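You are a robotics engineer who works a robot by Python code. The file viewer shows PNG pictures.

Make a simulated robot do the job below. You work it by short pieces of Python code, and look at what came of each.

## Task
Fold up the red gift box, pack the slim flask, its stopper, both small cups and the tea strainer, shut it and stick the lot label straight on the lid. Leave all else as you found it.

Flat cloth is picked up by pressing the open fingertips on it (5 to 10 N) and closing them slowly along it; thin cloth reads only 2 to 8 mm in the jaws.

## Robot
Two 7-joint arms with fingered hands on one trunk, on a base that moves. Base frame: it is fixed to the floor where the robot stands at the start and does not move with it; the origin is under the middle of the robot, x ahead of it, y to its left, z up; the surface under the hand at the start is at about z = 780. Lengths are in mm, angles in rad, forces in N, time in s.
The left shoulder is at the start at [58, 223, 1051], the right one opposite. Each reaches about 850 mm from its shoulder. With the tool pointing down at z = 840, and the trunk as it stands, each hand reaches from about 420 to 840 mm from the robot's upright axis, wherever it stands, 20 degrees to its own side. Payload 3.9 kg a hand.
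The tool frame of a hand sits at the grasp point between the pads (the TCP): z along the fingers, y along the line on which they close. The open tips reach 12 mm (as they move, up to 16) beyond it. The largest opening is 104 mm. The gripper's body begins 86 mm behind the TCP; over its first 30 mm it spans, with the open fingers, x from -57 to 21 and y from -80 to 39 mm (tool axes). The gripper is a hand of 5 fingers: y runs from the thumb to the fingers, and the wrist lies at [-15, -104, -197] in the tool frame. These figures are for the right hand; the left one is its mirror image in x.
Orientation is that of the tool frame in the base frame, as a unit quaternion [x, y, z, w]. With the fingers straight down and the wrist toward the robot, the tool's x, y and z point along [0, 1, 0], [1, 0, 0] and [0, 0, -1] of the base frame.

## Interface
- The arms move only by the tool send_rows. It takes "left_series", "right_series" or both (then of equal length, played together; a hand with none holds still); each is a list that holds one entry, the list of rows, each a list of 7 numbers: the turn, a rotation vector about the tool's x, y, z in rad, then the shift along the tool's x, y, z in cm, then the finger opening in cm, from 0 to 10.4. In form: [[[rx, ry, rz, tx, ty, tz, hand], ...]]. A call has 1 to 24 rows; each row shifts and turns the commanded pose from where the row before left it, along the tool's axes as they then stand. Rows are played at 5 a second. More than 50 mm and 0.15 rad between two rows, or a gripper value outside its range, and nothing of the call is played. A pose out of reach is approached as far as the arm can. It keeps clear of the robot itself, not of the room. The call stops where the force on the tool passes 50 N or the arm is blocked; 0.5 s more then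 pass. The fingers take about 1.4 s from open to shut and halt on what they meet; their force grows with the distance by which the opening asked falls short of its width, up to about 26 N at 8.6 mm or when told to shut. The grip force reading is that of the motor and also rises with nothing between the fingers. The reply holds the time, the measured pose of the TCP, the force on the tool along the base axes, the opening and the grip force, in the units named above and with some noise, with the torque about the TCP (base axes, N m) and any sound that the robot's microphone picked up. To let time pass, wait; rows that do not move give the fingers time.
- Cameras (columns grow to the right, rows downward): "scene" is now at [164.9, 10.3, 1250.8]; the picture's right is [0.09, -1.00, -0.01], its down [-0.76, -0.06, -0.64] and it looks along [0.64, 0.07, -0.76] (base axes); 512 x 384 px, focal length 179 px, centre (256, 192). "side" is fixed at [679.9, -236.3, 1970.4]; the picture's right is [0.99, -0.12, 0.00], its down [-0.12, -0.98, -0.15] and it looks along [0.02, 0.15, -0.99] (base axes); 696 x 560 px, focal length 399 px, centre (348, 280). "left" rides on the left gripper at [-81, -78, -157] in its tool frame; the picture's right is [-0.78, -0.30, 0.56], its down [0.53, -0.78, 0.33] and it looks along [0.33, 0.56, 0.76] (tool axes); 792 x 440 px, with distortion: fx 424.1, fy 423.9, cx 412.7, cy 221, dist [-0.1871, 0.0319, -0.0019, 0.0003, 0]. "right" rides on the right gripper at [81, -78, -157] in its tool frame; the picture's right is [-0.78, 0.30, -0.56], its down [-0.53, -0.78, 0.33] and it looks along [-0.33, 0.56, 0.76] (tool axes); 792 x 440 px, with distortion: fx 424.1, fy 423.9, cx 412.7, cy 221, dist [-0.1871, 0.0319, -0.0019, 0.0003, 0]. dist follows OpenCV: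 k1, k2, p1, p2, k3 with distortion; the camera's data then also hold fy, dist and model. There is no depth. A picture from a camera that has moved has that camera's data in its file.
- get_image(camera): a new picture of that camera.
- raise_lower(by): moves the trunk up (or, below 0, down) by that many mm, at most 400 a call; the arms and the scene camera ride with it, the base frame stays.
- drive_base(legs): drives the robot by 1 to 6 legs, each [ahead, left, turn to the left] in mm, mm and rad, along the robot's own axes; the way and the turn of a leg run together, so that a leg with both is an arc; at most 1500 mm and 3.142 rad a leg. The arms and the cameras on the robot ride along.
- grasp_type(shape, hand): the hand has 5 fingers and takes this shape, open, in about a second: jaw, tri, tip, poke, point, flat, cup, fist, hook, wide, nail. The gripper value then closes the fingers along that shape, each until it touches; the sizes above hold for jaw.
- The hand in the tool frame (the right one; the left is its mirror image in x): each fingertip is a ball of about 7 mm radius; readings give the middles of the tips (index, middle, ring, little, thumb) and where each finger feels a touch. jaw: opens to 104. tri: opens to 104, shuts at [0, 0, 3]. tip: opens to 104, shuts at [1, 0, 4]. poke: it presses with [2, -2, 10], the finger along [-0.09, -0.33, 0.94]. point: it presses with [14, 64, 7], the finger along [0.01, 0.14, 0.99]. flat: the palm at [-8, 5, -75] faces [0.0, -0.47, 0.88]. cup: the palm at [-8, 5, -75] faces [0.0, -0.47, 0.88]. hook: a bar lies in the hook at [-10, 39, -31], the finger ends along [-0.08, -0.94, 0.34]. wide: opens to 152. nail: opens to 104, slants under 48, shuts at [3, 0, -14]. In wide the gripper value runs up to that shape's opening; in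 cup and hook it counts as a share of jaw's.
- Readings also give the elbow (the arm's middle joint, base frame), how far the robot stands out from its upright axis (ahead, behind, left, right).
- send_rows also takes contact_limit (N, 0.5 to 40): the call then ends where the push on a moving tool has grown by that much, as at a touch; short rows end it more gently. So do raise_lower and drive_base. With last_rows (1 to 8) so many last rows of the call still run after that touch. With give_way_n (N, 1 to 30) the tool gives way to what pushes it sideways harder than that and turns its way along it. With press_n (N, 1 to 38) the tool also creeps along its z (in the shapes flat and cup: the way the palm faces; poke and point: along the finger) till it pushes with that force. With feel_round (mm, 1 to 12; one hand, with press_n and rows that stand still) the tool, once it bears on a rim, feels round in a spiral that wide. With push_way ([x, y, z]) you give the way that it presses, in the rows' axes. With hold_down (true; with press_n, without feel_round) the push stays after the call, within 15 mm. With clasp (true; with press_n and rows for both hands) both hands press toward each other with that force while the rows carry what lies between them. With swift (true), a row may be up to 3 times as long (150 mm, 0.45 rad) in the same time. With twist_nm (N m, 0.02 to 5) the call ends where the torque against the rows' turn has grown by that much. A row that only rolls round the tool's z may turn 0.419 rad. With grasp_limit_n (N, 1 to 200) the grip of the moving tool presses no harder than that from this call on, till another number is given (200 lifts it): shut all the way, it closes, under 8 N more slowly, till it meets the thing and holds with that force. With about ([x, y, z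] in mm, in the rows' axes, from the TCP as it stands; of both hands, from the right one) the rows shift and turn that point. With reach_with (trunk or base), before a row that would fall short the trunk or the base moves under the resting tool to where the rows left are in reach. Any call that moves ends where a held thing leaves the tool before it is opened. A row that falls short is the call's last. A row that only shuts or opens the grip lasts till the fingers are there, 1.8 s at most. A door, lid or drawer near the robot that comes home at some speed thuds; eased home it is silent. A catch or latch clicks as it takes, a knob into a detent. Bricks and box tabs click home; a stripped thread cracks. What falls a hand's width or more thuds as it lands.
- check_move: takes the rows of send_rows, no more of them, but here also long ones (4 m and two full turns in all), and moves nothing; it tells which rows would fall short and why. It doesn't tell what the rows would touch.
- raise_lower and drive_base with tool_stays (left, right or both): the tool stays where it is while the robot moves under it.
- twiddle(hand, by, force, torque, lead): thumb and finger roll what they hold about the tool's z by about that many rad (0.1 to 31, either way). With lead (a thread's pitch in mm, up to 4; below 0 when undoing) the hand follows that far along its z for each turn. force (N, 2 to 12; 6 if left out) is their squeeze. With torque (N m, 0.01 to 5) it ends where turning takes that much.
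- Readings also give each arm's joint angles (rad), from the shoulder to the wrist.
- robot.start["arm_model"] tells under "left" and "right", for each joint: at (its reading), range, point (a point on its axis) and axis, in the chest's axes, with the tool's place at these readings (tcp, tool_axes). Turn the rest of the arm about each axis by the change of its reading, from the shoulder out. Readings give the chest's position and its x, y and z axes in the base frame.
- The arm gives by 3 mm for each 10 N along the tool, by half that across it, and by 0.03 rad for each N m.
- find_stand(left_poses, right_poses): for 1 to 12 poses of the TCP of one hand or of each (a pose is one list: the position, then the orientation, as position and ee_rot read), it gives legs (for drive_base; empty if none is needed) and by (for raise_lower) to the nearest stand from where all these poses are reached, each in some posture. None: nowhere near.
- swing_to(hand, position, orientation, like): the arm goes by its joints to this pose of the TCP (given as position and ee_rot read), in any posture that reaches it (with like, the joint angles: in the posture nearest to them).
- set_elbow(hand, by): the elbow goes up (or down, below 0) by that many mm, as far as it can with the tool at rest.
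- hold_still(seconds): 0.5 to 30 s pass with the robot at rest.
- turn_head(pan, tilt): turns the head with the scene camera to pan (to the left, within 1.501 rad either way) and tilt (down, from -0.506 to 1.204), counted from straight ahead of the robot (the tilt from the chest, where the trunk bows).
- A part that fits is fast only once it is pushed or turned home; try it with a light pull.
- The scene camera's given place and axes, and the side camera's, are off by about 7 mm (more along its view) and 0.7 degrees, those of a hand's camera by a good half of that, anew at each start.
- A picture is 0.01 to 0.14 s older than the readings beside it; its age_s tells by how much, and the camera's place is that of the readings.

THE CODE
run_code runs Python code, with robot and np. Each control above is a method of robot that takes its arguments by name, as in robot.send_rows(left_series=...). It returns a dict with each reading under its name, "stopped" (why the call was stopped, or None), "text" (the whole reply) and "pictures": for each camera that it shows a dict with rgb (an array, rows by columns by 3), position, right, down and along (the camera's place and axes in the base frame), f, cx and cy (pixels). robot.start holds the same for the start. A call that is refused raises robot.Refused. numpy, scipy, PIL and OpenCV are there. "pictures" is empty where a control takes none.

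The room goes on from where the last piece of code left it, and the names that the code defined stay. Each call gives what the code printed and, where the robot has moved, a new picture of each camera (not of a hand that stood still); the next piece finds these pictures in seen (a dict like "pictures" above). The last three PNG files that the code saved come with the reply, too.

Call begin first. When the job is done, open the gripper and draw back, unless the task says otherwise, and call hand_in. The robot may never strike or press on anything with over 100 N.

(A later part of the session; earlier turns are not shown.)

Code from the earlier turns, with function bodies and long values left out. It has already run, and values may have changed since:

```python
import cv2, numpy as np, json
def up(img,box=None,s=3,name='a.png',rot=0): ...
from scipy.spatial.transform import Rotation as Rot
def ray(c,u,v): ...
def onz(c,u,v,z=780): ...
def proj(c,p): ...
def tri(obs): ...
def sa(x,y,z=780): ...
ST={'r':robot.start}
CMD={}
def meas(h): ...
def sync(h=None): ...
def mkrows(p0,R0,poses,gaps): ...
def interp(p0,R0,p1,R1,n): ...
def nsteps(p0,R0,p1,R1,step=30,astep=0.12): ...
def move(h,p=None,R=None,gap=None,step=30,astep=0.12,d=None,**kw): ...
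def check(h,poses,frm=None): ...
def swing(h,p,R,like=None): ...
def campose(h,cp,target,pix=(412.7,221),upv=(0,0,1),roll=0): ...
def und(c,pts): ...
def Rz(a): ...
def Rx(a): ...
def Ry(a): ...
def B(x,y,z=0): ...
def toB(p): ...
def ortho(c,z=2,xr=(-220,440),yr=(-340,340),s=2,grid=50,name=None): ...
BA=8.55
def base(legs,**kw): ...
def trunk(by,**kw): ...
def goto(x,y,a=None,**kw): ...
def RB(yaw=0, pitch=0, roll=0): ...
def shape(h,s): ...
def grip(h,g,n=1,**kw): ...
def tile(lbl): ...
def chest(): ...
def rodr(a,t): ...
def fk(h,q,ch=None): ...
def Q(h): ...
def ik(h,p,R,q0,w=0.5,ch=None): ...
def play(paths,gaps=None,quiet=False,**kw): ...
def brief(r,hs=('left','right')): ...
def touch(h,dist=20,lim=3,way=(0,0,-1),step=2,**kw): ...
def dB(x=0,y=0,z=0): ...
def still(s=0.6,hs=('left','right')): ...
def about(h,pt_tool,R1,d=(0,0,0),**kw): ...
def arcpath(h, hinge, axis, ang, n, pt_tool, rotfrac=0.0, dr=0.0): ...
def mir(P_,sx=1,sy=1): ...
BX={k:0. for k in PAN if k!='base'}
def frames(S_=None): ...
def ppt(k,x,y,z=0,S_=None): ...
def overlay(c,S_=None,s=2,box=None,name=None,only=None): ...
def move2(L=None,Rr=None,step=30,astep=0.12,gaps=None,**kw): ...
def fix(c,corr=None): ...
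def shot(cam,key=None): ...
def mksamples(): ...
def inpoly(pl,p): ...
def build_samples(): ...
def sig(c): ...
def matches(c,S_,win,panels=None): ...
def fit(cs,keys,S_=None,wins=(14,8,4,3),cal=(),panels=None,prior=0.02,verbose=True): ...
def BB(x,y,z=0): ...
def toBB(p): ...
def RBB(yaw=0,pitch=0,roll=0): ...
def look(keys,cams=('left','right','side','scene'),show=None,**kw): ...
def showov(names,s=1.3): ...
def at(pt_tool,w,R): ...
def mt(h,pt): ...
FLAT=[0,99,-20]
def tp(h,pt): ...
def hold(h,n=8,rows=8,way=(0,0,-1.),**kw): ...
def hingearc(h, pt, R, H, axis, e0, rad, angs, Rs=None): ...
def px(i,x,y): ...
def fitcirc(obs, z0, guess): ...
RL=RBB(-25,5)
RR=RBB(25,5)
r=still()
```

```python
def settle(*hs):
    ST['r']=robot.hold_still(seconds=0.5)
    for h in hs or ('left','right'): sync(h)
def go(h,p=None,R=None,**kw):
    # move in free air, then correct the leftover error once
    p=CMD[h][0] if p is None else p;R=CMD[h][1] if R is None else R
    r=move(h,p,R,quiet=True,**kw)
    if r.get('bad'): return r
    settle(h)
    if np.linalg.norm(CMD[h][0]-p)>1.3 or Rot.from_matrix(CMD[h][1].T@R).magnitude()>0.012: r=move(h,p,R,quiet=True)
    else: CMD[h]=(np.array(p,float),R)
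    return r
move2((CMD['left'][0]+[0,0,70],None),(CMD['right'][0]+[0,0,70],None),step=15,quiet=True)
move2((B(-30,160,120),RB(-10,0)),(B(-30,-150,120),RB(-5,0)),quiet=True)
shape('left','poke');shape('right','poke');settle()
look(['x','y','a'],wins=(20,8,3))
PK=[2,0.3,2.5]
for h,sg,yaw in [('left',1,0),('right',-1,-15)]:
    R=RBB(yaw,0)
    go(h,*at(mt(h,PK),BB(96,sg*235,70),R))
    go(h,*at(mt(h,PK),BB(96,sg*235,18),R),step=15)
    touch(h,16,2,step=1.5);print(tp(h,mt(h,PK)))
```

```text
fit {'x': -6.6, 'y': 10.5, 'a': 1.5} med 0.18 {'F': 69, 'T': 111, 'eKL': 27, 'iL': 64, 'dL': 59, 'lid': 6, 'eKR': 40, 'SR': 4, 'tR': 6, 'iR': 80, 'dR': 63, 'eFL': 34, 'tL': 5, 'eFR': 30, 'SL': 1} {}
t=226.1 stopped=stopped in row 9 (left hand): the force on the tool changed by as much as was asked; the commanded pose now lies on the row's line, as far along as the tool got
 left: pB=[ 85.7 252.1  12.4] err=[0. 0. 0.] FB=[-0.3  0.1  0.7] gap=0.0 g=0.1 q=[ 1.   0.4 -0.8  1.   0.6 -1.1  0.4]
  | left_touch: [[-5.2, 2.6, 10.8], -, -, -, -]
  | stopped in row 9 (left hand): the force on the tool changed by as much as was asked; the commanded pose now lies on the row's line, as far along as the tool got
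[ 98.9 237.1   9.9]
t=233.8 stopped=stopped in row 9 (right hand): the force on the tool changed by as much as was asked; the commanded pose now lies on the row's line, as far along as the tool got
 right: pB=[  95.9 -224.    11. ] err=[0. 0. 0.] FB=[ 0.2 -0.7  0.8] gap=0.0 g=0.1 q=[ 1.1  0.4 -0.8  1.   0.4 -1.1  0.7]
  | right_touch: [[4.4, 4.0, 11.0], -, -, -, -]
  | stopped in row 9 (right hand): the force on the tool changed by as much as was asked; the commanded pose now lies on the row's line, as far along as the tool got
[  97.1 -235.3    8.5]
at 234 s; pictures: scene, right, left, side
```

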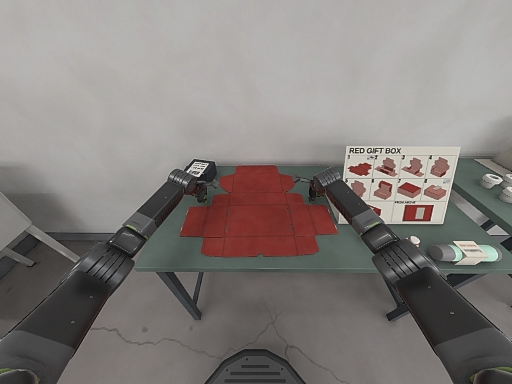

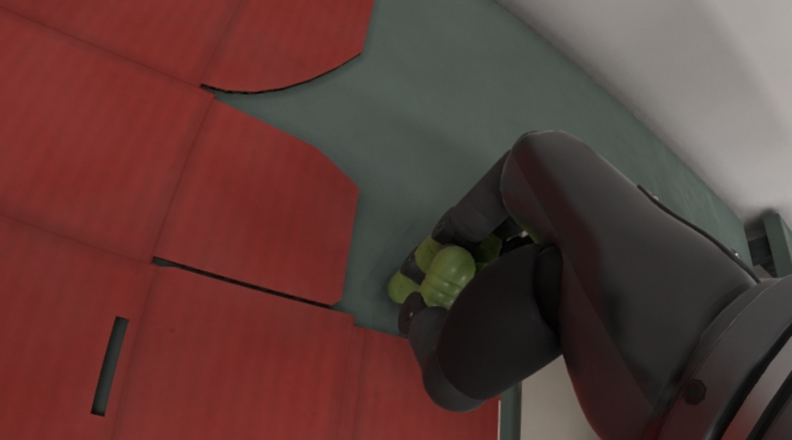

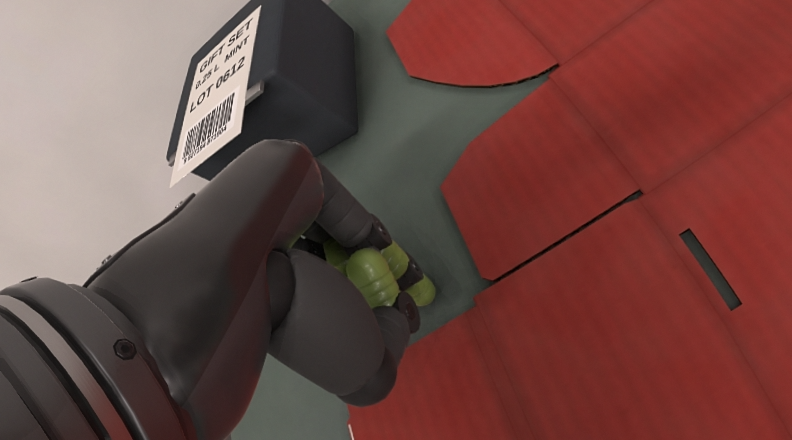

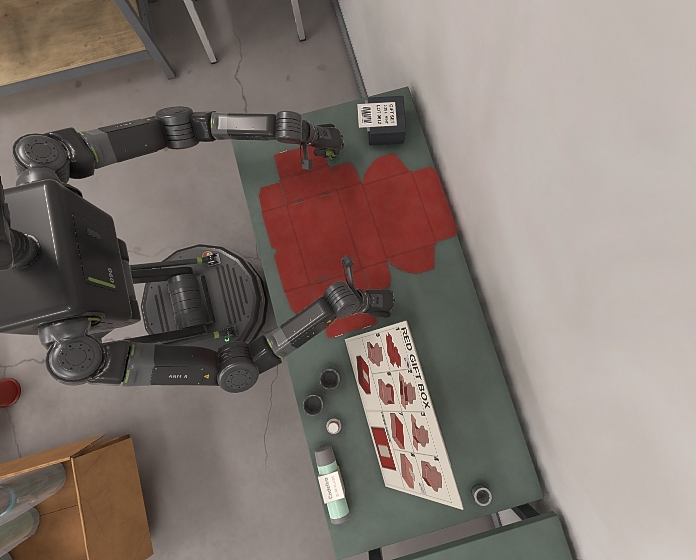

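```python
for h,sg,yaw in [('left',1,0),('right',-1,-15)]:
    sync(h);about(h,mt(h,PK),RBB(yaw,20),d=[0,0,4],quiet=True)
    touch(h,10,2,step=1,quiet=True);print(tp(h,mt(h,PK)))
sync()
move2((CMD['left'][0]+dB(-50,0,-.7),None),(CMD['right'][0]+dB(-46,0,-.7),None),step=5)
look(['x','y','a'],S_={**BX,'x':BX['x']-35},wins=(40,20,8,3));
```

```text
t=237.8 stopped=stopped in row 10 (left hand): the force on the tool changed by as much as was asked; the commanded pose now lies on the row's line, as far along as the tool got
 left: pB=[ 82.2 251.8   9. ] err=[0. 0. 0.] FB=[-0.6  0.1  1.3] gap=0.0 g=0.0 q=[ 0.8  0.5 -0.7  1.3  0.2 -0.8  0.7]
  | left_touch: [[-4.1, 3.3, 10.4], -, -, -, -]
  | stopped in row 10 (left hand): the force on the tool changed by as much as was asked; the commanded pose now lies on the row's line, as far along as the tool got
[ 96.2 236.8   6.8]
t=241.8 stopped=stopped in row 9 (right hand): the force on the tool changed by as much as was asked; the commanded pose now lies on the row's line, as far along as the tool got
 right: pB=[  94.6 -223.7   10.4] err=[0. 0. 0.] FB=[ 1.3 -0.4  1.2] gap=0.0 g=0.2 q=[ 0.9  0.4 -0.8  1.2  0.  -0.9  1. ]
  | left_touch: [[-4.2, 2.1, 11.2], -, -, -, -]
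  | right_touch: [[2.3, -2.4, 8.1], -, -, -, -]
  | stopped in row 9 (right hand): the force on the tool changed by as much as was asked; the commanded pose now lies on the row's line, as far along as the tool got
[  96.6 -235.2    8.2]
t=244.5 stopped=None
 left: pB=[ 33.3 251.3   9.8] err=[ 1.  -0.6  1. ] FB=[0.7 0.8 2.7] gap=0.0 g=0.0 q=[ 0.7  0.6 -0.7  1.5  0.2 -0.9  0.8]
 right: pB=[  49.1 -223.     9.5] err=[ 0.5  0.7 -0.2] FB=[1.4 0.6 2. ] gap=0.0 g=0.0 q=[ 0.7  0.5 -0.8  1.5  0.  -1.   1. ]
  | left_touch: [[-5.8, -5.5, 7.8], -, -, -, -]
  | right_touch: [[2.4, -4.3, 7.2], -, -, -, -]
fit {'x': -43.7, 'y': 8.2, 'a': 2.5} med 0.27 {'T': 103, 'eKL': 38, 'iL': 28, 'dL': 74, 'base': 3, 'eKR': 43, 'SR': 3, 'tR': 4, 'iR': 38, 'dR': 76, 'F': 62, 'lid': 5, 'eFL': 38, 'tL': 3, 'eFR': 25} {}
at 245 s; pictures: scene, right, left, side
```

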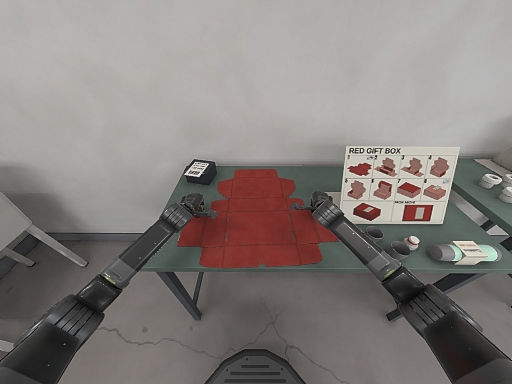

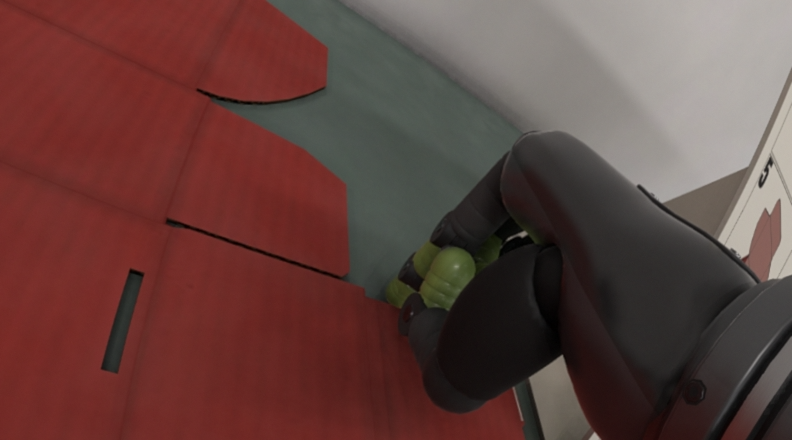

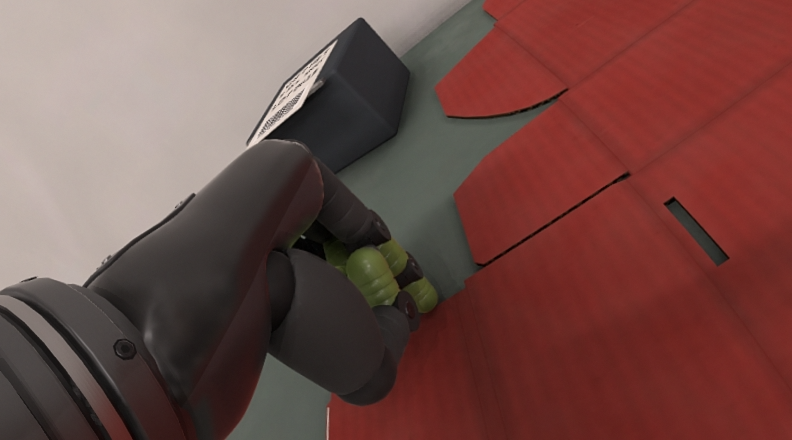

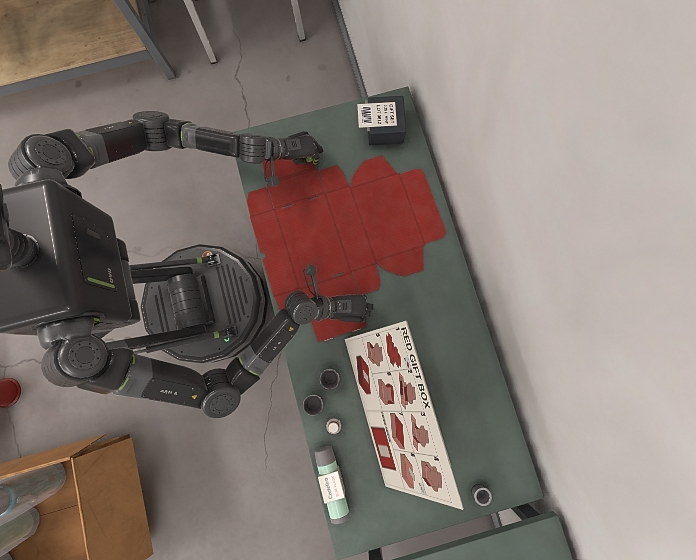

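```python
move2((CMD['left'][0]+dB(-37,12,0),None),(CMD['right'][0]+dB(-57,12,0),None),step=5)
move2((CMD['left'][0]+dB(6,0,60),None),(CMD['right'][0]+dB(6,0,60),None),step=15,quiet=True)
look(['x','y','a','F'],S_={**BX,'x':-90,'a':0,'y':15},wins=(40,20,8,3));
```

```text
t=247.5 stopped=None
 left: pB=[ -4.9 262.3  10.3] err=[-0.2 -1.6  1.5] FB=[ 0.1 -0.1  2.5] gap=0.0 g=0.1 q=[ 0.6  0.6 -0.6  1.7  0.1 -0.9  0.8]
 right: pB=[  -8.4 -210.9    9. ] err=[-0.   0.8 -0.7] FB=[ 1.  -0.1  2.4] gap=0.0 g=0.1 q=[ 0.6  0.6 -0.8  1.7 -0.  -1.2  1.1]
  | left_touch: [[-6.4, -9.2, 5.9], -, -, -, -]
  | right_touch: [[4.1, 1.5, 9.6], -, -, -, -]
fit {'x': -93.9, 'y': 17.4, 'a': 0.4, 'F': -1.4} med 0.39 {'lid': 8, 'T': 125, 'eKL': 35, 'SL': 1, 'iL': 75, 'dL': 78, 'base': 5, 'eKR': 44, 'SR': 3, 'tR': 3, 'iR': 74, 'dR': 78, 'F': 18, 'eFL': 28, 'tL': 3, 'eFR': 7} {}
at 249 s; pictures: scene, right, left, side
```

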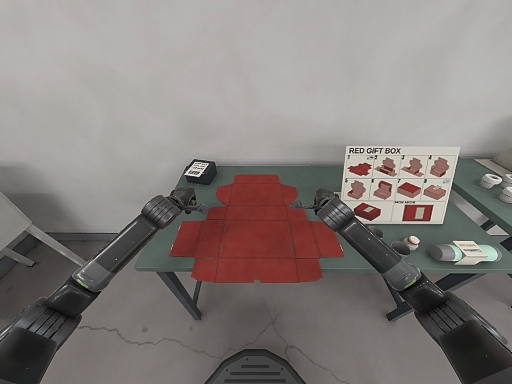

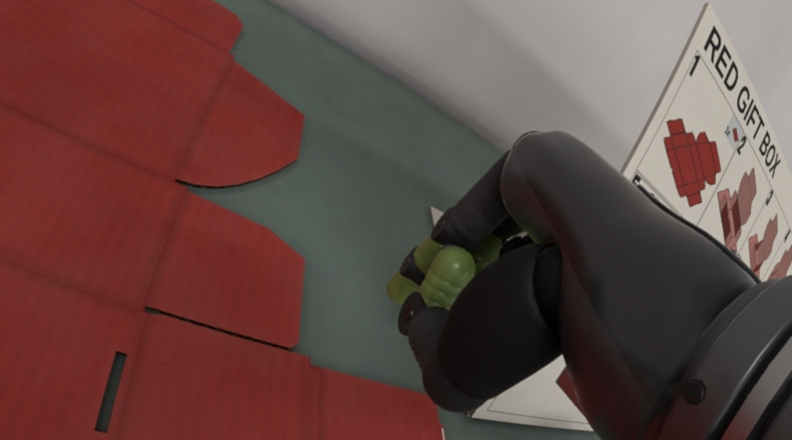

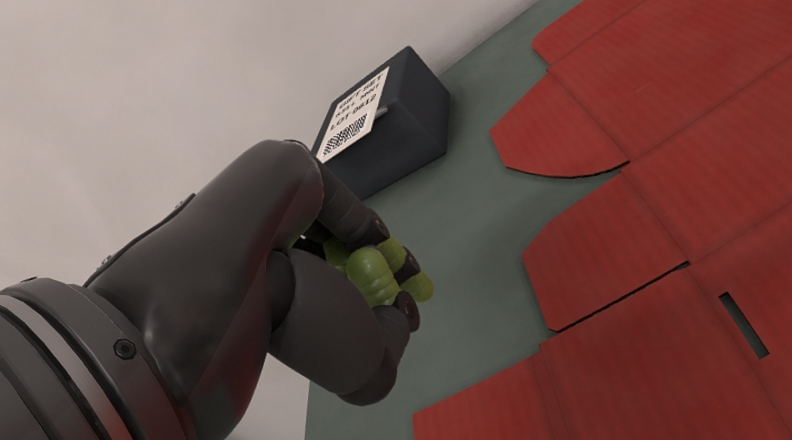

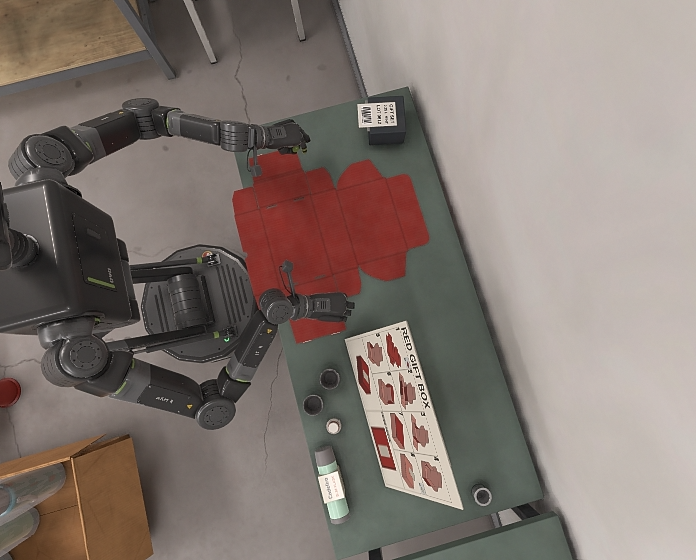

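```python
BX['F']=0
move2((B(-20,170,130),RB(-30,10)),(B(-20,-150,130),RB(10,10)),quiet=True)
t=B(-690,20);goto(t[0],t[1])
R=RBB(-65,5)
go('left',*at(mt('left',PK),BB(30,20,80),R))
go('left',*at(mt('left',PK),BB(30,20,19),R),step=15)
touch('left',14,2,step=1.5,quiet=True);hold('left',8)
shape('right','flat')
FT=np.array([-11,106.2,-19.3])
R=RBB(10,28)
path=[at(FT,BB(-190,-50,90),R),at(FT,BB(-190,-50,-14),R),at(FT,BB(-142,-50,-14),R)]
print(check('right',path))
```

```text
t=252.3 stopped=None
 left: pB=[-110.4  164.7  128.6] err=[0. 0. 0.] FB=[-0.8 -0.3 -0.3] gap=0.0 g=0.1 q=[ 1.   0.6 -0.7  1.7  0.9 -1.2  0.2]
 right: pB=[-111.3 -153.5  128.8] err=[0. 0. 0.] FB=[-0.6  0.1 -0.2] gap=0.0 g=0.0 q=[ 0.9  0.6 -0.7  1.8  0.6 -1.3  0.6]
[-45.5, -8.2, 0.153] [625.0, 391.0, 488.0, 481.0]
t=259.7 stopped=stopped in row 8 (left hand): the force on the tool changed by as much as was asked; the commanded pose now lies on the row's line, as far along as the tool got
 left: pB=[-60.2  38.8  13.3] err=[0. 0. 0.] FB=[ 0.  -1.1  0.9] gap=0.0 g=0.0 q=[ 1.1  0.2 -0.9  0.9  1.3 -1.1 -0.8]
  | left_touch: [[-5.1, 2.5, 11.4], -, -, -, -]
  | stopped in row 8 (left hand): the force on the tool changed by as much as was asked; the commanded pose now lies on the row's line, as far along as the tool got
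t=261.9 stopped=None
 left: pB=[-60.   38.6  13. ] err=[0. 0. 0.] FB=[-0.8  1.5  8.3] gap=0.0 g=0.0 q=[ 1.1  0.2 -0.8  0.9  1.3 -1.1 -0.8]
  | left_touch: [[-5.1, 2.8, 9.6], -, -, -, -]
every row is in reach
right fingertips at the last pose, as now bent (base frame): [[398.0, 29.0, 765.0], [413.0, 11.0, 758.0], [410.0, -12.0, 758.0], [394.0, -43.0, 758.0], [342.0, 46.0, 765.0]]
at 263 s; pictures: scene, right, left, side
```

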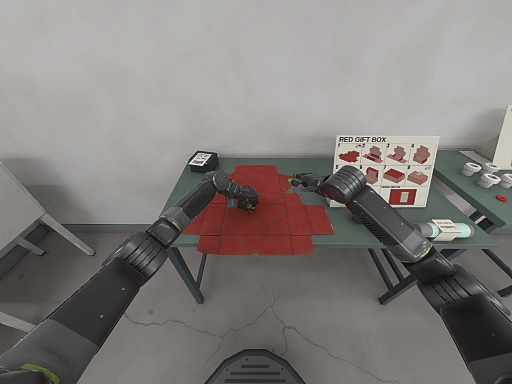

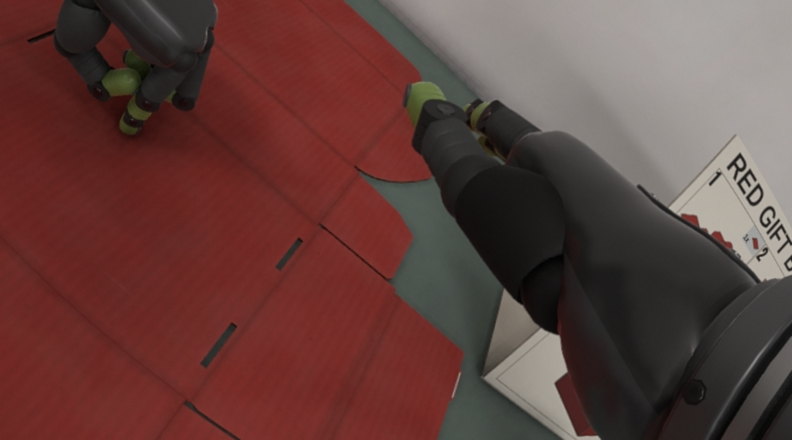

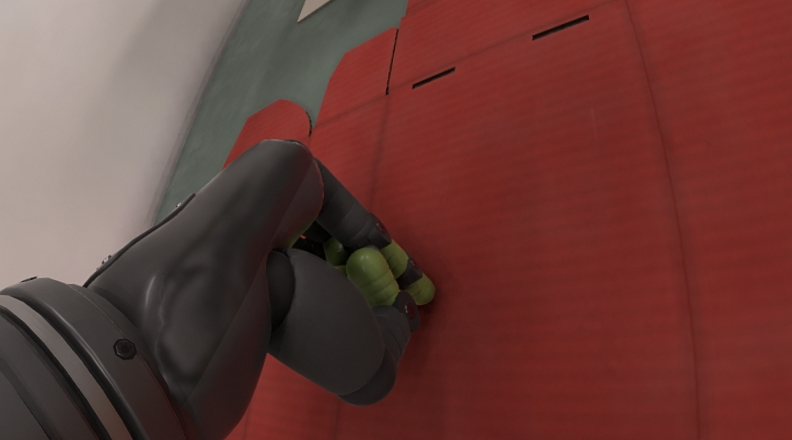

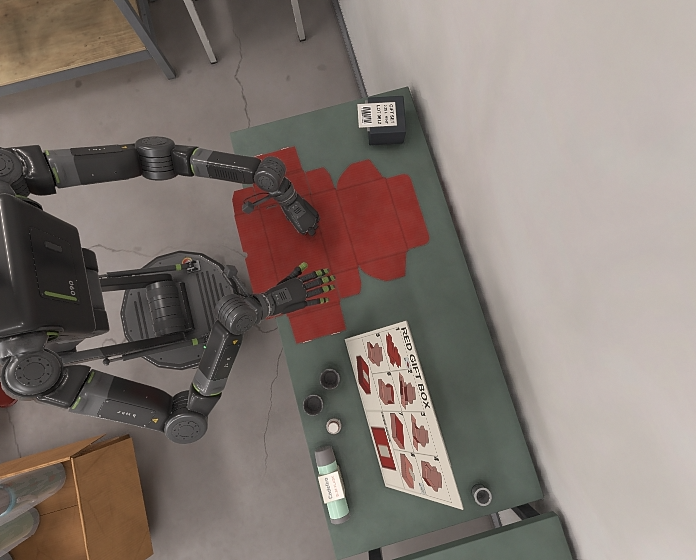

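```python
settle('right')
go('right',*path[0]);go('right',*at(FT,BB(-190,-50,-18),R));print(tp('right',FT),ST['r']['right_fingertips'])
move('right',*at(FT,BB(-142,-50,-18),R),step=12,contact_limit=5)
def wallpath(h,pt,H,axis,e0,rad,off,angs,Rs):
    # point at radius rad along the panel, off mm on its outer side
    out=[];axis=np.array(axis,float);e0=np.array(e0,float);n0=np.cross(axis,e0)
    for a,R_,r_ in zip(angs,Rs,np.broadcast_to(rad,len(angs))):
        out.append(at(pt,BB(*(np.array(H,float)+rodr(axis,np.radians(a))@(e0*r_-n0*off))),R_))
    return out
def fw(angs): return wallpath('right',FT,(-81.5,-50,1.6),(0,1,0),(-1,0,0),62,10,angs,[RBB(10,28-max(0,a-40)*0.3) for a in angs])
for seg in ([-5,0,5,10,15],[22,30],[38,45],[52,60]):
    play({'right':fw(seg)},quiet=True);r=robot.hold_still(seconds=1.5);ST['r']=r
    print(seg[-1],(Rz(BA).T@r['right_contact_force']).round(2),r['left_contact_force'],r.get('right_touch'))
look(['x','y','a','F'],S_={**BX,'F':60},wins=(30,14,6,3));
play({'right':fw([50,40,30,20,10,5,5])},quiet=True)
look(['F'],S_={**BX,'F':35},wins=(40,20,8,3),show=['right','left']);
```

```text
[-188.5  -49.5  -18.3] [[11.9, 96.7, -24.9], [-11.0, 106.4, -18.3], [-33.3, 97.3, -24.1], [-55.6, 75.1, -36.1], [39.8, 55.9, -47.4]]
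t=273.1 stopped=None
 right: pB=[-320.6  -35.7  -84.5] err=[0.3 2.4 0.4] FB=[ 0.1 -0.4  1. ] gap=0.1 g=0.2 q=[ 0.2  0.5 -1.2  2.  -0.8 -1.1  1.3]
  | left_touch: [[-6.4, -6.1, 7.9], -, -, -, -]
15 [-1.59  0.85 -2.8 ] [0.0, -1.5, 8.0] [None, [-10.7, 96.7, -41.7], None, None, None]
30 [-1.26 -0.32 -2.2 ] [0.5, -0.3, 8.3] [None, [-10.2, 99.6, -38.0], None, None, None]
45 [-1.41  0.01 -2.6 ] [1.7, -0.9, 8.8] [None, [-11.2, 100.0, -36.6], None, None, None]
60 [-2.72  0.71 -2.6 ] [1.1, 0.3, 8.7] [None, [-11.2, 100.5, -37.3], None, None, None]
fit {'x': -92.8, 'y': 20.6, 'a': 0.1, 'F': 44.7} med 0.26 {'eKR': 49, 'SR': 3, 'tR': 5, 'iR': 69, 'dR': 73, 'K': 2, 'T': 113, 'lid': 4, 'eKL': 16, 'tL': 3, 'iL': 25, 'dL': 29, 'eFR': 18, 'F': 35, 'eFL': 16, 'SL': 3} {}
fit {'F': 15.4} med 0.29 {'eKR': 49, 'SR': 4, 'tR': 4, 'iR': 86, 'dR': 90, 'F': 40, 'lid': 49, 'T': 131, 'eFL': 22, 'eKL': 16, 'tL': 2, 'iL': 35, 'dL': 30, 'eFR': 11} {}
at 287 s; pictures: scene, right, side, a.png
```

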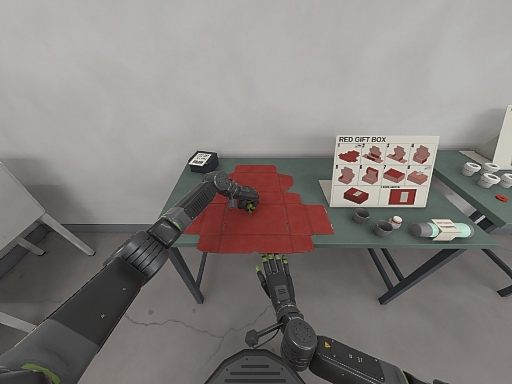

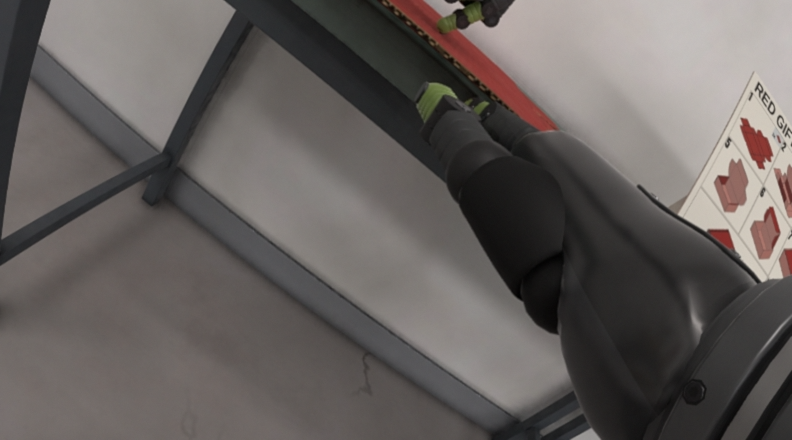

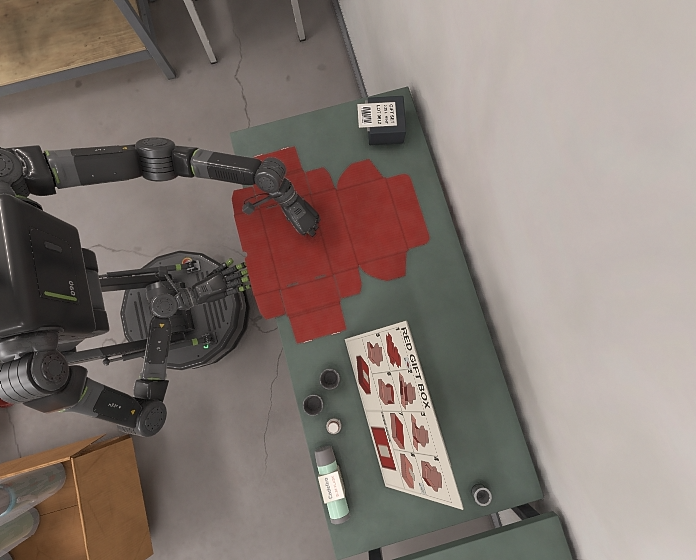

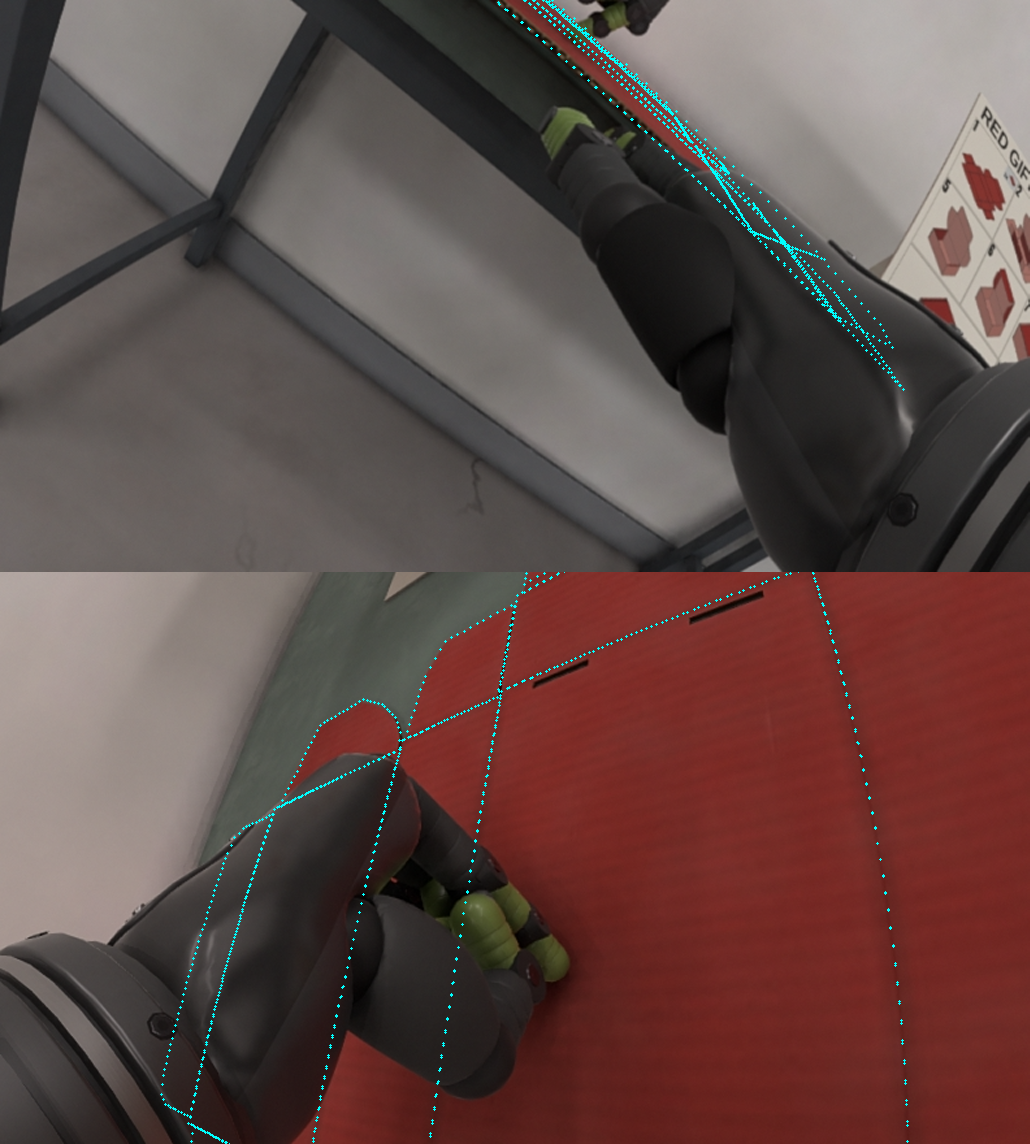

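```python
hold('left',18)
def fw(angs,rad=62,off=9): return wallpath('right',FT,(-81.5,-50,1.6),(0,1,0),(-1,0,0),rad,off,angs,[RBB(10,28-max(0,a-20)*0.3) for a in angs])
def rep(lbl,h='right'):
    r=robot.hold_still(seconds=1.0);ST['r']=r
    print(lbl,'R',(Rz(BA).T@r['right_contact_force']).round(1),'L',(Rz(BA).T@r['left_contact_force']).round(1),r.get(h+'_touch'),r[h+'_fingertips'][1])
for seg in ([10,20,30,40,50,60],[70,80],[90,100]):
    play({'right':fw(seg)},quiet=True);rep(seg[-1])
look(['x','y','a','F'],S_={**BX,'F':90},wins=(30,14,6,3),show=['right','scene']);
```

```text
t=288.6 stopped=None
 left: pB=[-58.7  34.1   9.5] err=[0. 0. 0.] FB=[ 4.4 -2.4 18.7] gap=0.0 g=0.1 q=[ 1.1  0.2 -0.8  0.8  1.3 -1.  -0.8]
  | left_touch: [[-7.1, -8.2, 5.9], -, -, -, -]
  | right_touch: [-, [-11.2, 95.9, -41.7], -, -, -]
60 R [-3.2 -1.3 -4.9] L [ 0.8 -0.9 17.5] [None, [-14.7, 112.7, -16.3], None, None, None] [-9.2, 105.6, -19.8]
80 R [-2.9  0.7 -1.8] L [ 1.1 -0.9 17.4] [None, [-14.6, 117.9, -24.1], None, None, None] [-11.1, 109.7, -23.6]
100 R [-3.2 -0.2  0.8] L [ 1.  -0.1 18.3] [None, [-14.7, 113.8, -18.6], None, None, None] [-10.7, 104.9, -19.3]
fit {'x': -93.8, 'y': 19.1, 'a': 0.4, 'F': 93.3} med 0.32 {'base': 81, 'F': 79, 'eKR': 52, 'SR': 22, 'tR': 6, 'iR': 86, 'dR': 103, 'lid': 8, 'T': 117, 'eFL': 17, 'eKL': 16, 'SL': 17, 'tL': 2, 'iL': 34, 'dL': 30, 'eFR': 26} {}
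at 295 s; pictures: scene, right, side, a.png
```

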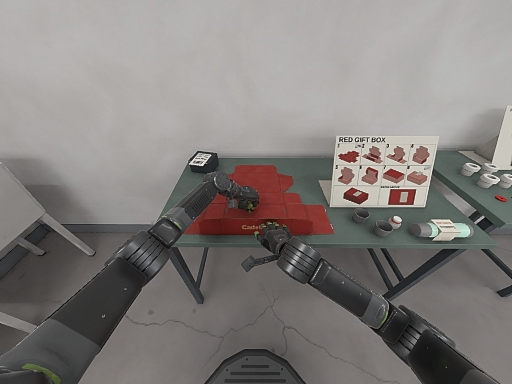

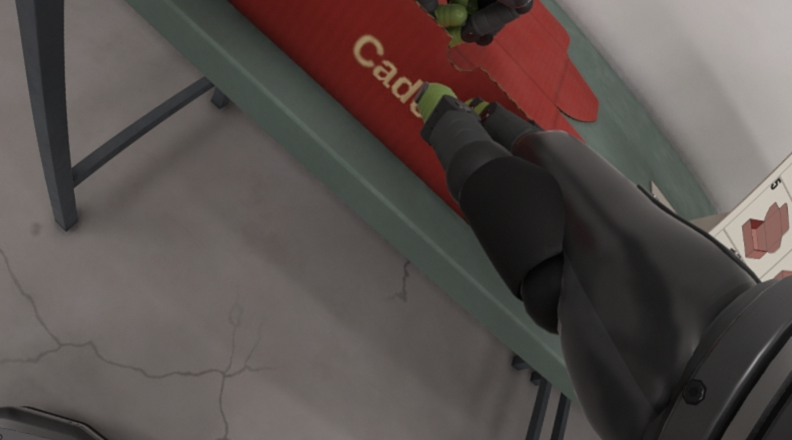

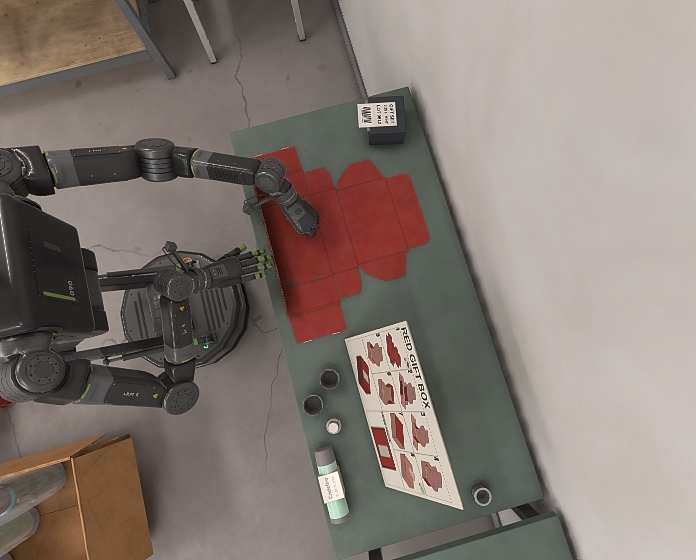

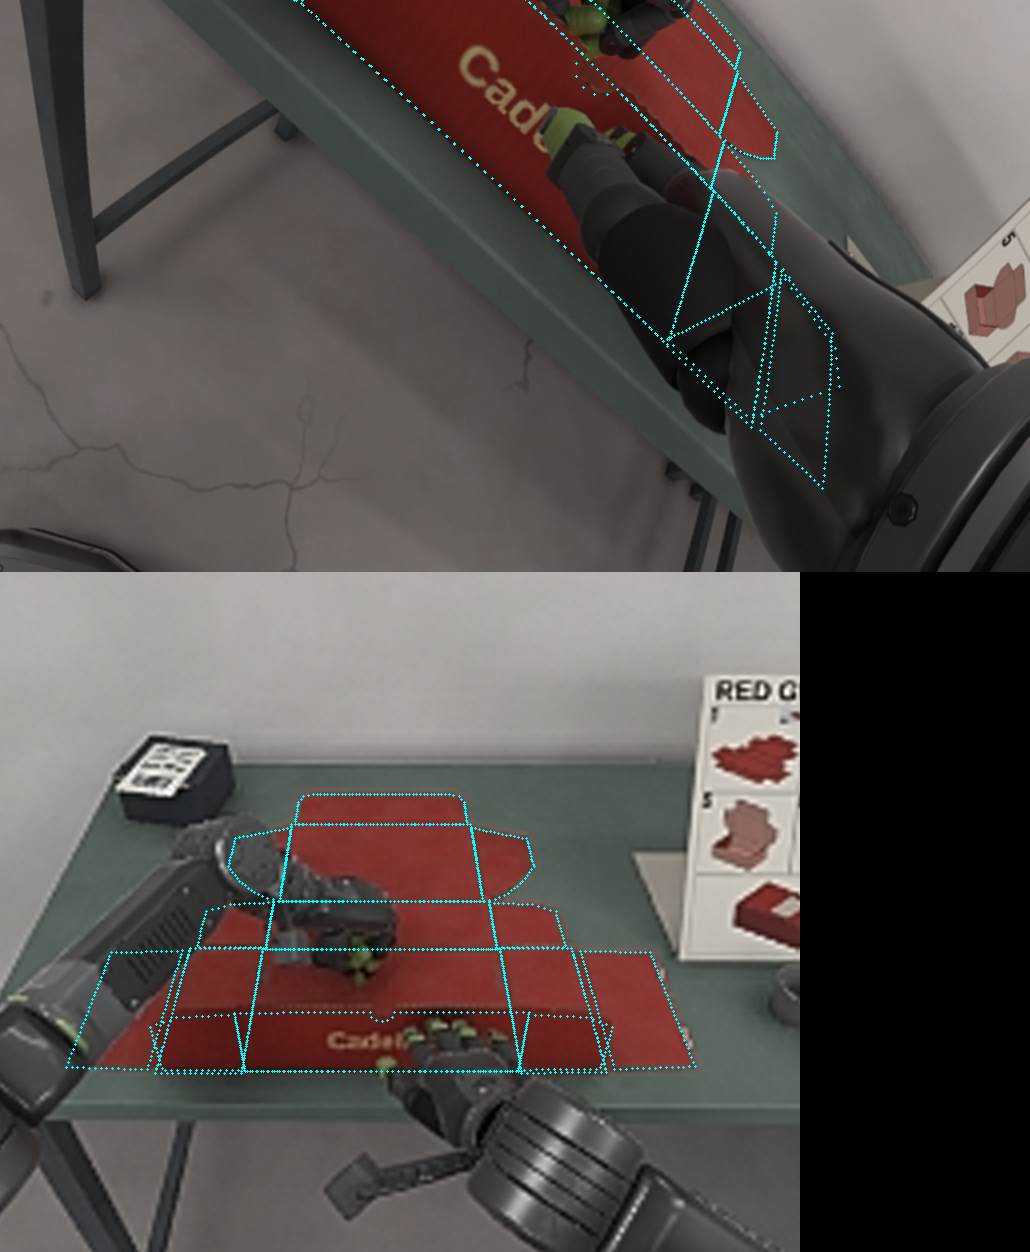

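```python
play({'right':fw([107,114,120,120])},quiet=True);rep(120)
play({'right':fw([110,100,90,80,72])},quiet=True);rep(72)
move('right',d=dB(-30,0,10),quiet=True)
go('right',BB(-60,-215,110),RBB(60,25))
look(['x','y','a','F'],S_={**BX,'F':92},wins=(30,14,6,3),show=['right','side']);
```

```text
120 R [-2.9  2.1  0.7] L [ 1.9 -0.6 17.8] [None, [-15.3, 114.4, -18.4], None, None, None] [-10.7, 105.6, -19.4]
72 R [0.6 0.3 0.5] L [ 0.   0.2 17.1] None [-11.1, 106.0, -19.2]
fit {'x': -94.1, 'y': 19.1, 'a': 0.4, 'F': 81.5} med 0.39 {'eKR': 64, 'SR': 25, 'tR': 6, 'iR': 82, 'dR': 96, 'base': 70, 'F': 92, 'eFL': 29, 'eKL': 18, 'SL': 19, 'tL': 5, 'iL': 70, 'dL': 33, 'eFR': 28, 'lid': 5, 'T': 100} {}
at 306 s; pictures: scene, right, side, a.png
```

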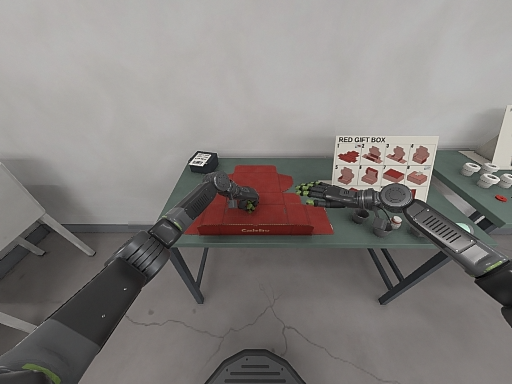

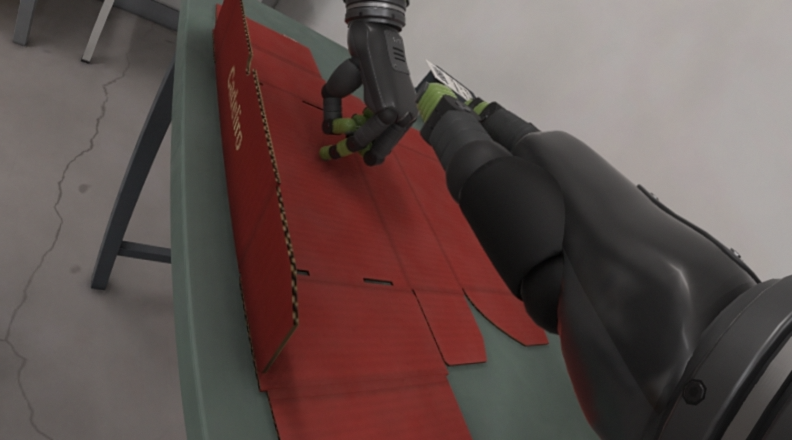

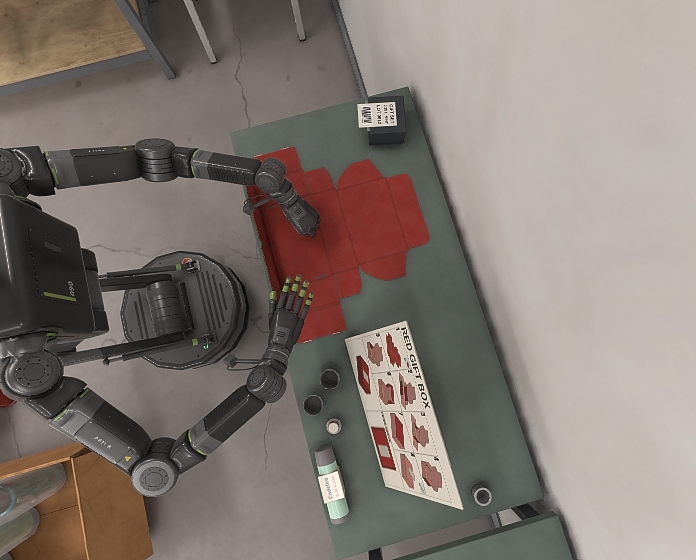

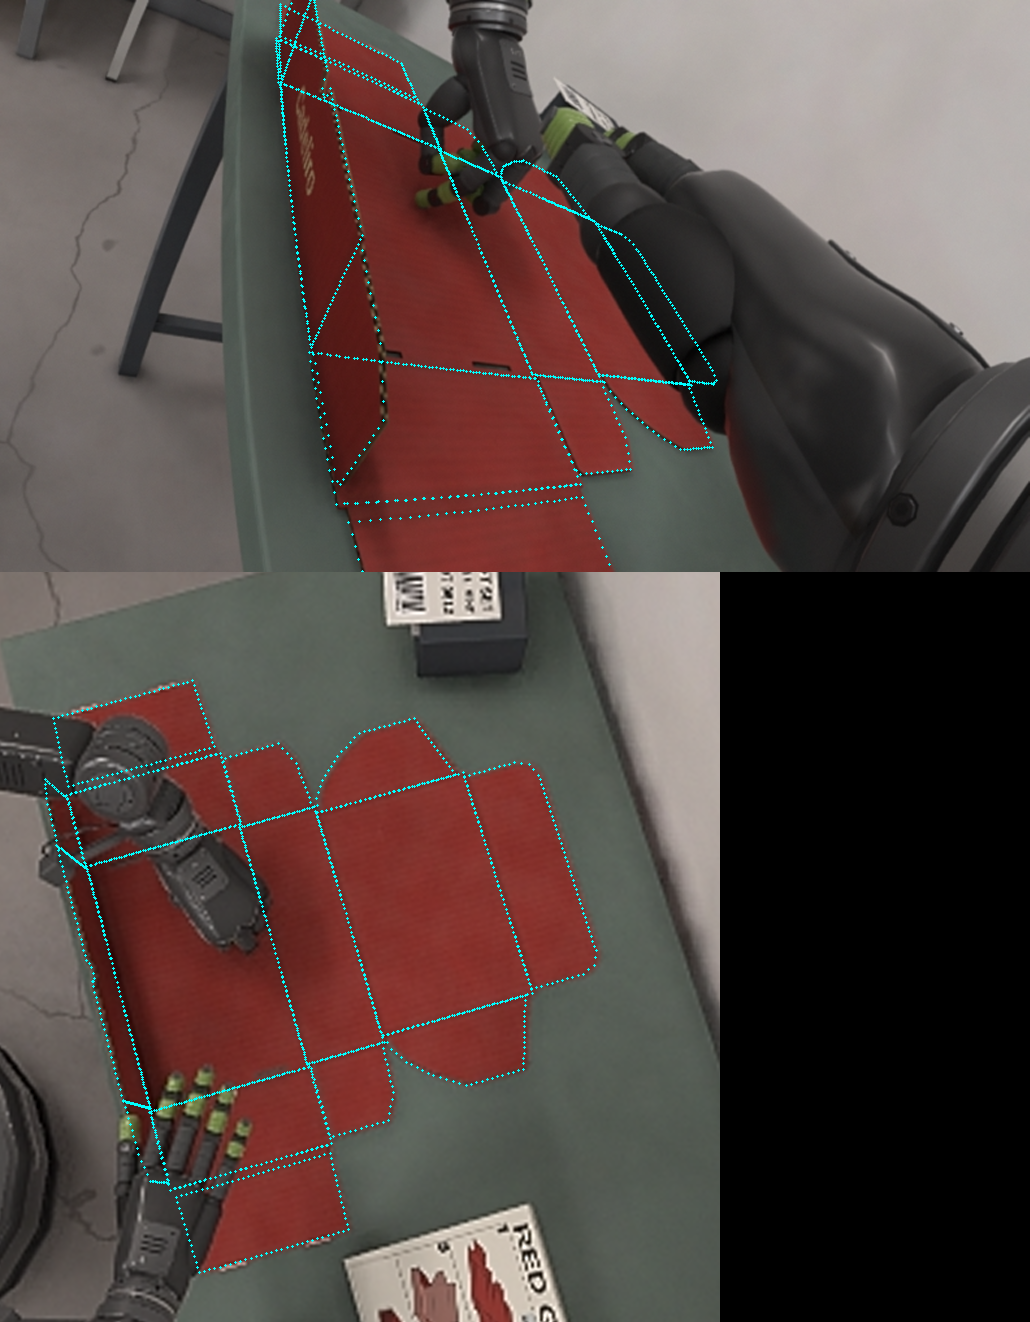

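```python
go('right',*at(FT,BB(-140,-50,120),RBB(10,14)))
go('right',*fw([66])[0])
play({'right':fw([75,85,95,105,113,120,125,129,129])},quiet=True);rep(129)
play({'right':fw([120,110,100,90,80,72])},quiet=True)
move('right',d=dB(-20,0,50),quiet=True)
go('right',BB(-60,-215,110),RBB(60,25))
look(['x','y','a','F'],S_={**BX,'F':90},wins=(14,6,3),show=['right']);
```

```text
129 R [-4.  -0.3  0.1] L [ 1.9 -1.7 16.8] [None, [-15.3, 115.2, -21.7], None, None, None] [-9.6, 108.3, -23.8]
fit {'x': -93.6, 'y': 19.0, 'a': 0.3, 'F': 91.0} med 0.37 {'base': 114, 'F': 126, 'eKR': 65, 'SR': 27, 'tR': 6, 'iR': 81, 'dR': 95, 'eFL': 28, 'eKL': 18, 'SL': 30, 'tL': 5, 'iL': 68, 'dL': 33, 'eFR': 26, 'lid': 4, 'T': 100} {}
at 323 s; pictures: scene, side, a.png
```

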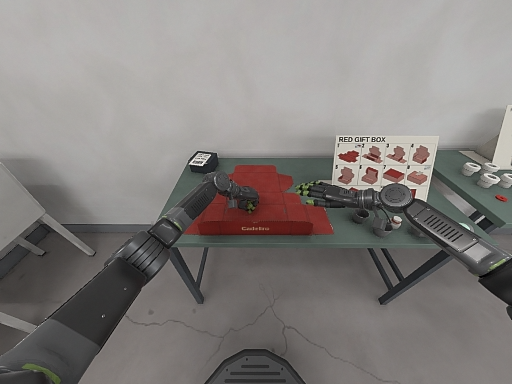

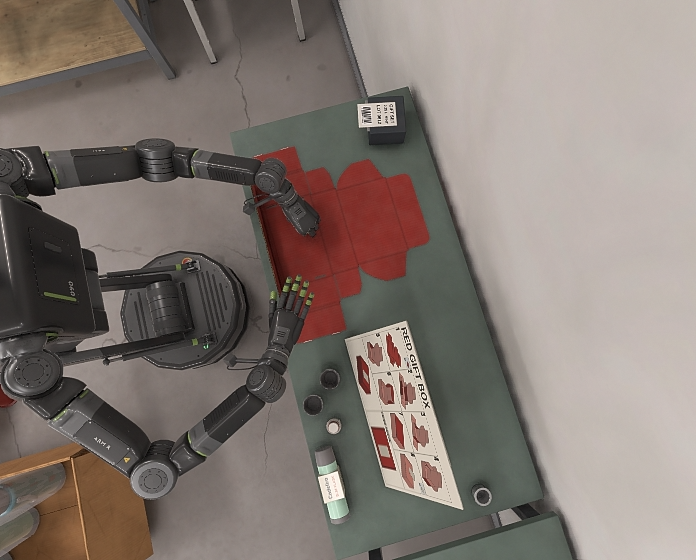

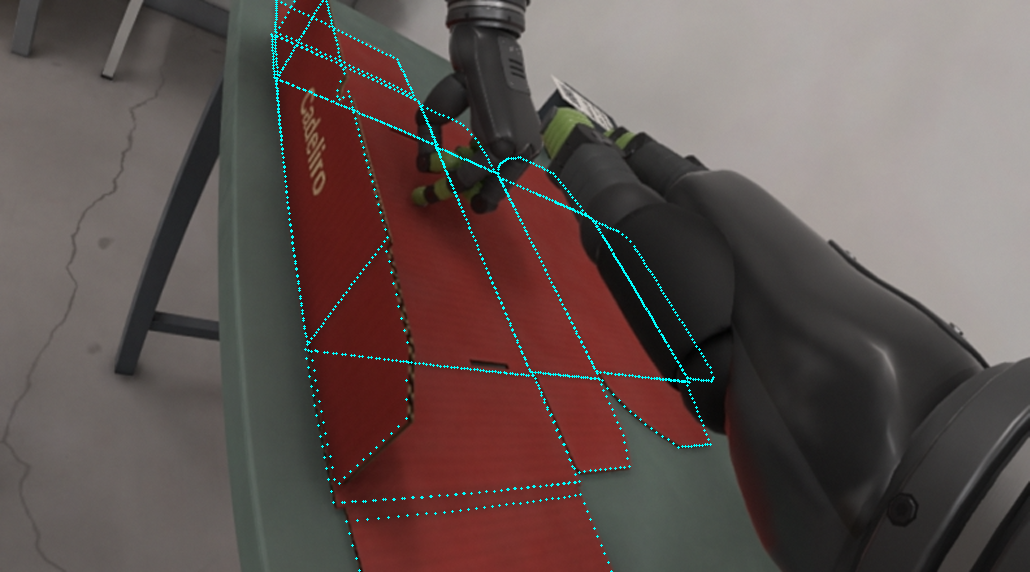

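```python
sync('left');move('left',d=[0,0,120],step=15,quiet=True)
go('left',BB(20,230,170),RBB(-60,10))
go('right',BB(-40,-130,170),RBB(20,10))
shape('right','jaw');shape('left','flat')
t=B(-590,10);goto(t[0],t[1])
FTL=mt('left',FT)
for h,ps in [('left',[at(FTL,BB(190,240,10),RBB(-90,18)),at(FTL,BB(190,90,10),RBB(-90,18)),at(FTL,BB(100,90,130),RBB(-90,18)),at(FTL,BB(20,90,100),RBB(-90,10))]),
             ('right',[(BB(-81,-20,55),RBB(0,0)),(BB(-70,-20,150),RBB(0,0)),at(FT,BB(-15,-70,10),RBB(90,13))])]:
    q=Q(h)
    for p,R in ps:
        q,e=ik(h,p,R,q);pts=fk(h,q)[2];print(h,q,round(e,1),'elbow',toB(pts[3]).round(),'wrist',toB(pts[5]).round())
look(['x','y','a','F'],wins=(14,6,3));
```

```text
t=335.0 stopped=None
 left: pB=[ 30.  244.  171.2] err=[0. 0. 0.] FB=[ 0.4  0.4 -0.8] gap=0.0 g=0.1 q=[ 1.2  0.6 -0.6  1.2  1.5 -1.4 -0.8]
 right: pB=[ -27.7 -117.3  171.6] err=[0. 0. 0.] FB=[ 0.6 -0.2  0. ] gap=97.6 g=0.1 q=[ 1.3  0.8 -1.1  1.9  0.8 -1.2  0.7]
[59.6, 1.4, 0.15] [710.0, 392.0, 480.0, 508.0]
left [ 1.24  0.42 -0.78  0.13  1.79 -1.37 -2.06] 82.0 elbow [-272.  354.  249.] wrist [ -9. 467. 151.]
left [ 1.25  0.23 -0.97  0.13  1.97 -1.3  -1.94] 54.1 elbow [-255.  291.  242.] wrist [ 24. 346. 137.]
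left [ 1.21  0.56 -0.99  0.82  2.04 -1.44 -1.49] 0.0 elbow [-293.  392.  247.] wrist [  9. 365. 234.]
left [ 1.08  0.82 -1.03  1.37  1.95 -1.27 -1.24] 0.0 elbow [-353.  460.  239.] wrist [-71. 347. 239.]
right [ 1.05  0.36 -1.34  2.07  0.42 -1.78  1.42] 0.0 elbow [-293. -312.  185.] wrist [-279.  -17.  252.]
right [ 1.21  0.31 -1.17  2.1   0.62 -1.94  1.37] 0.0 elbow [-264. -296.  230.] wrist [-268.  -17.  347.]
right [ 0.87  0.76 -1.04  1.39  1.91 -1.09 -1.34] 0.0 elbow [-371. -428.  189.] wrist [-103. -296.  136.]
fit {'x': -92.5, 'y': 18.7, 'a': 0.4, 'F': 89.9} med 0.24 {'lid': 9, 'T': 157, 'eKL': 64, 'tL': 7, 'iL': 95, 'dL': 104, 'eKR': 52, 'dR': 102, 'SL': 26, 'base': 53, 'F': 60, 'eFL': 30, 'eFR': 17, 'SR': 15, 'tR': 5, 'iR': 85} {}
at 336 s; pictures: scene, right, left, side
```

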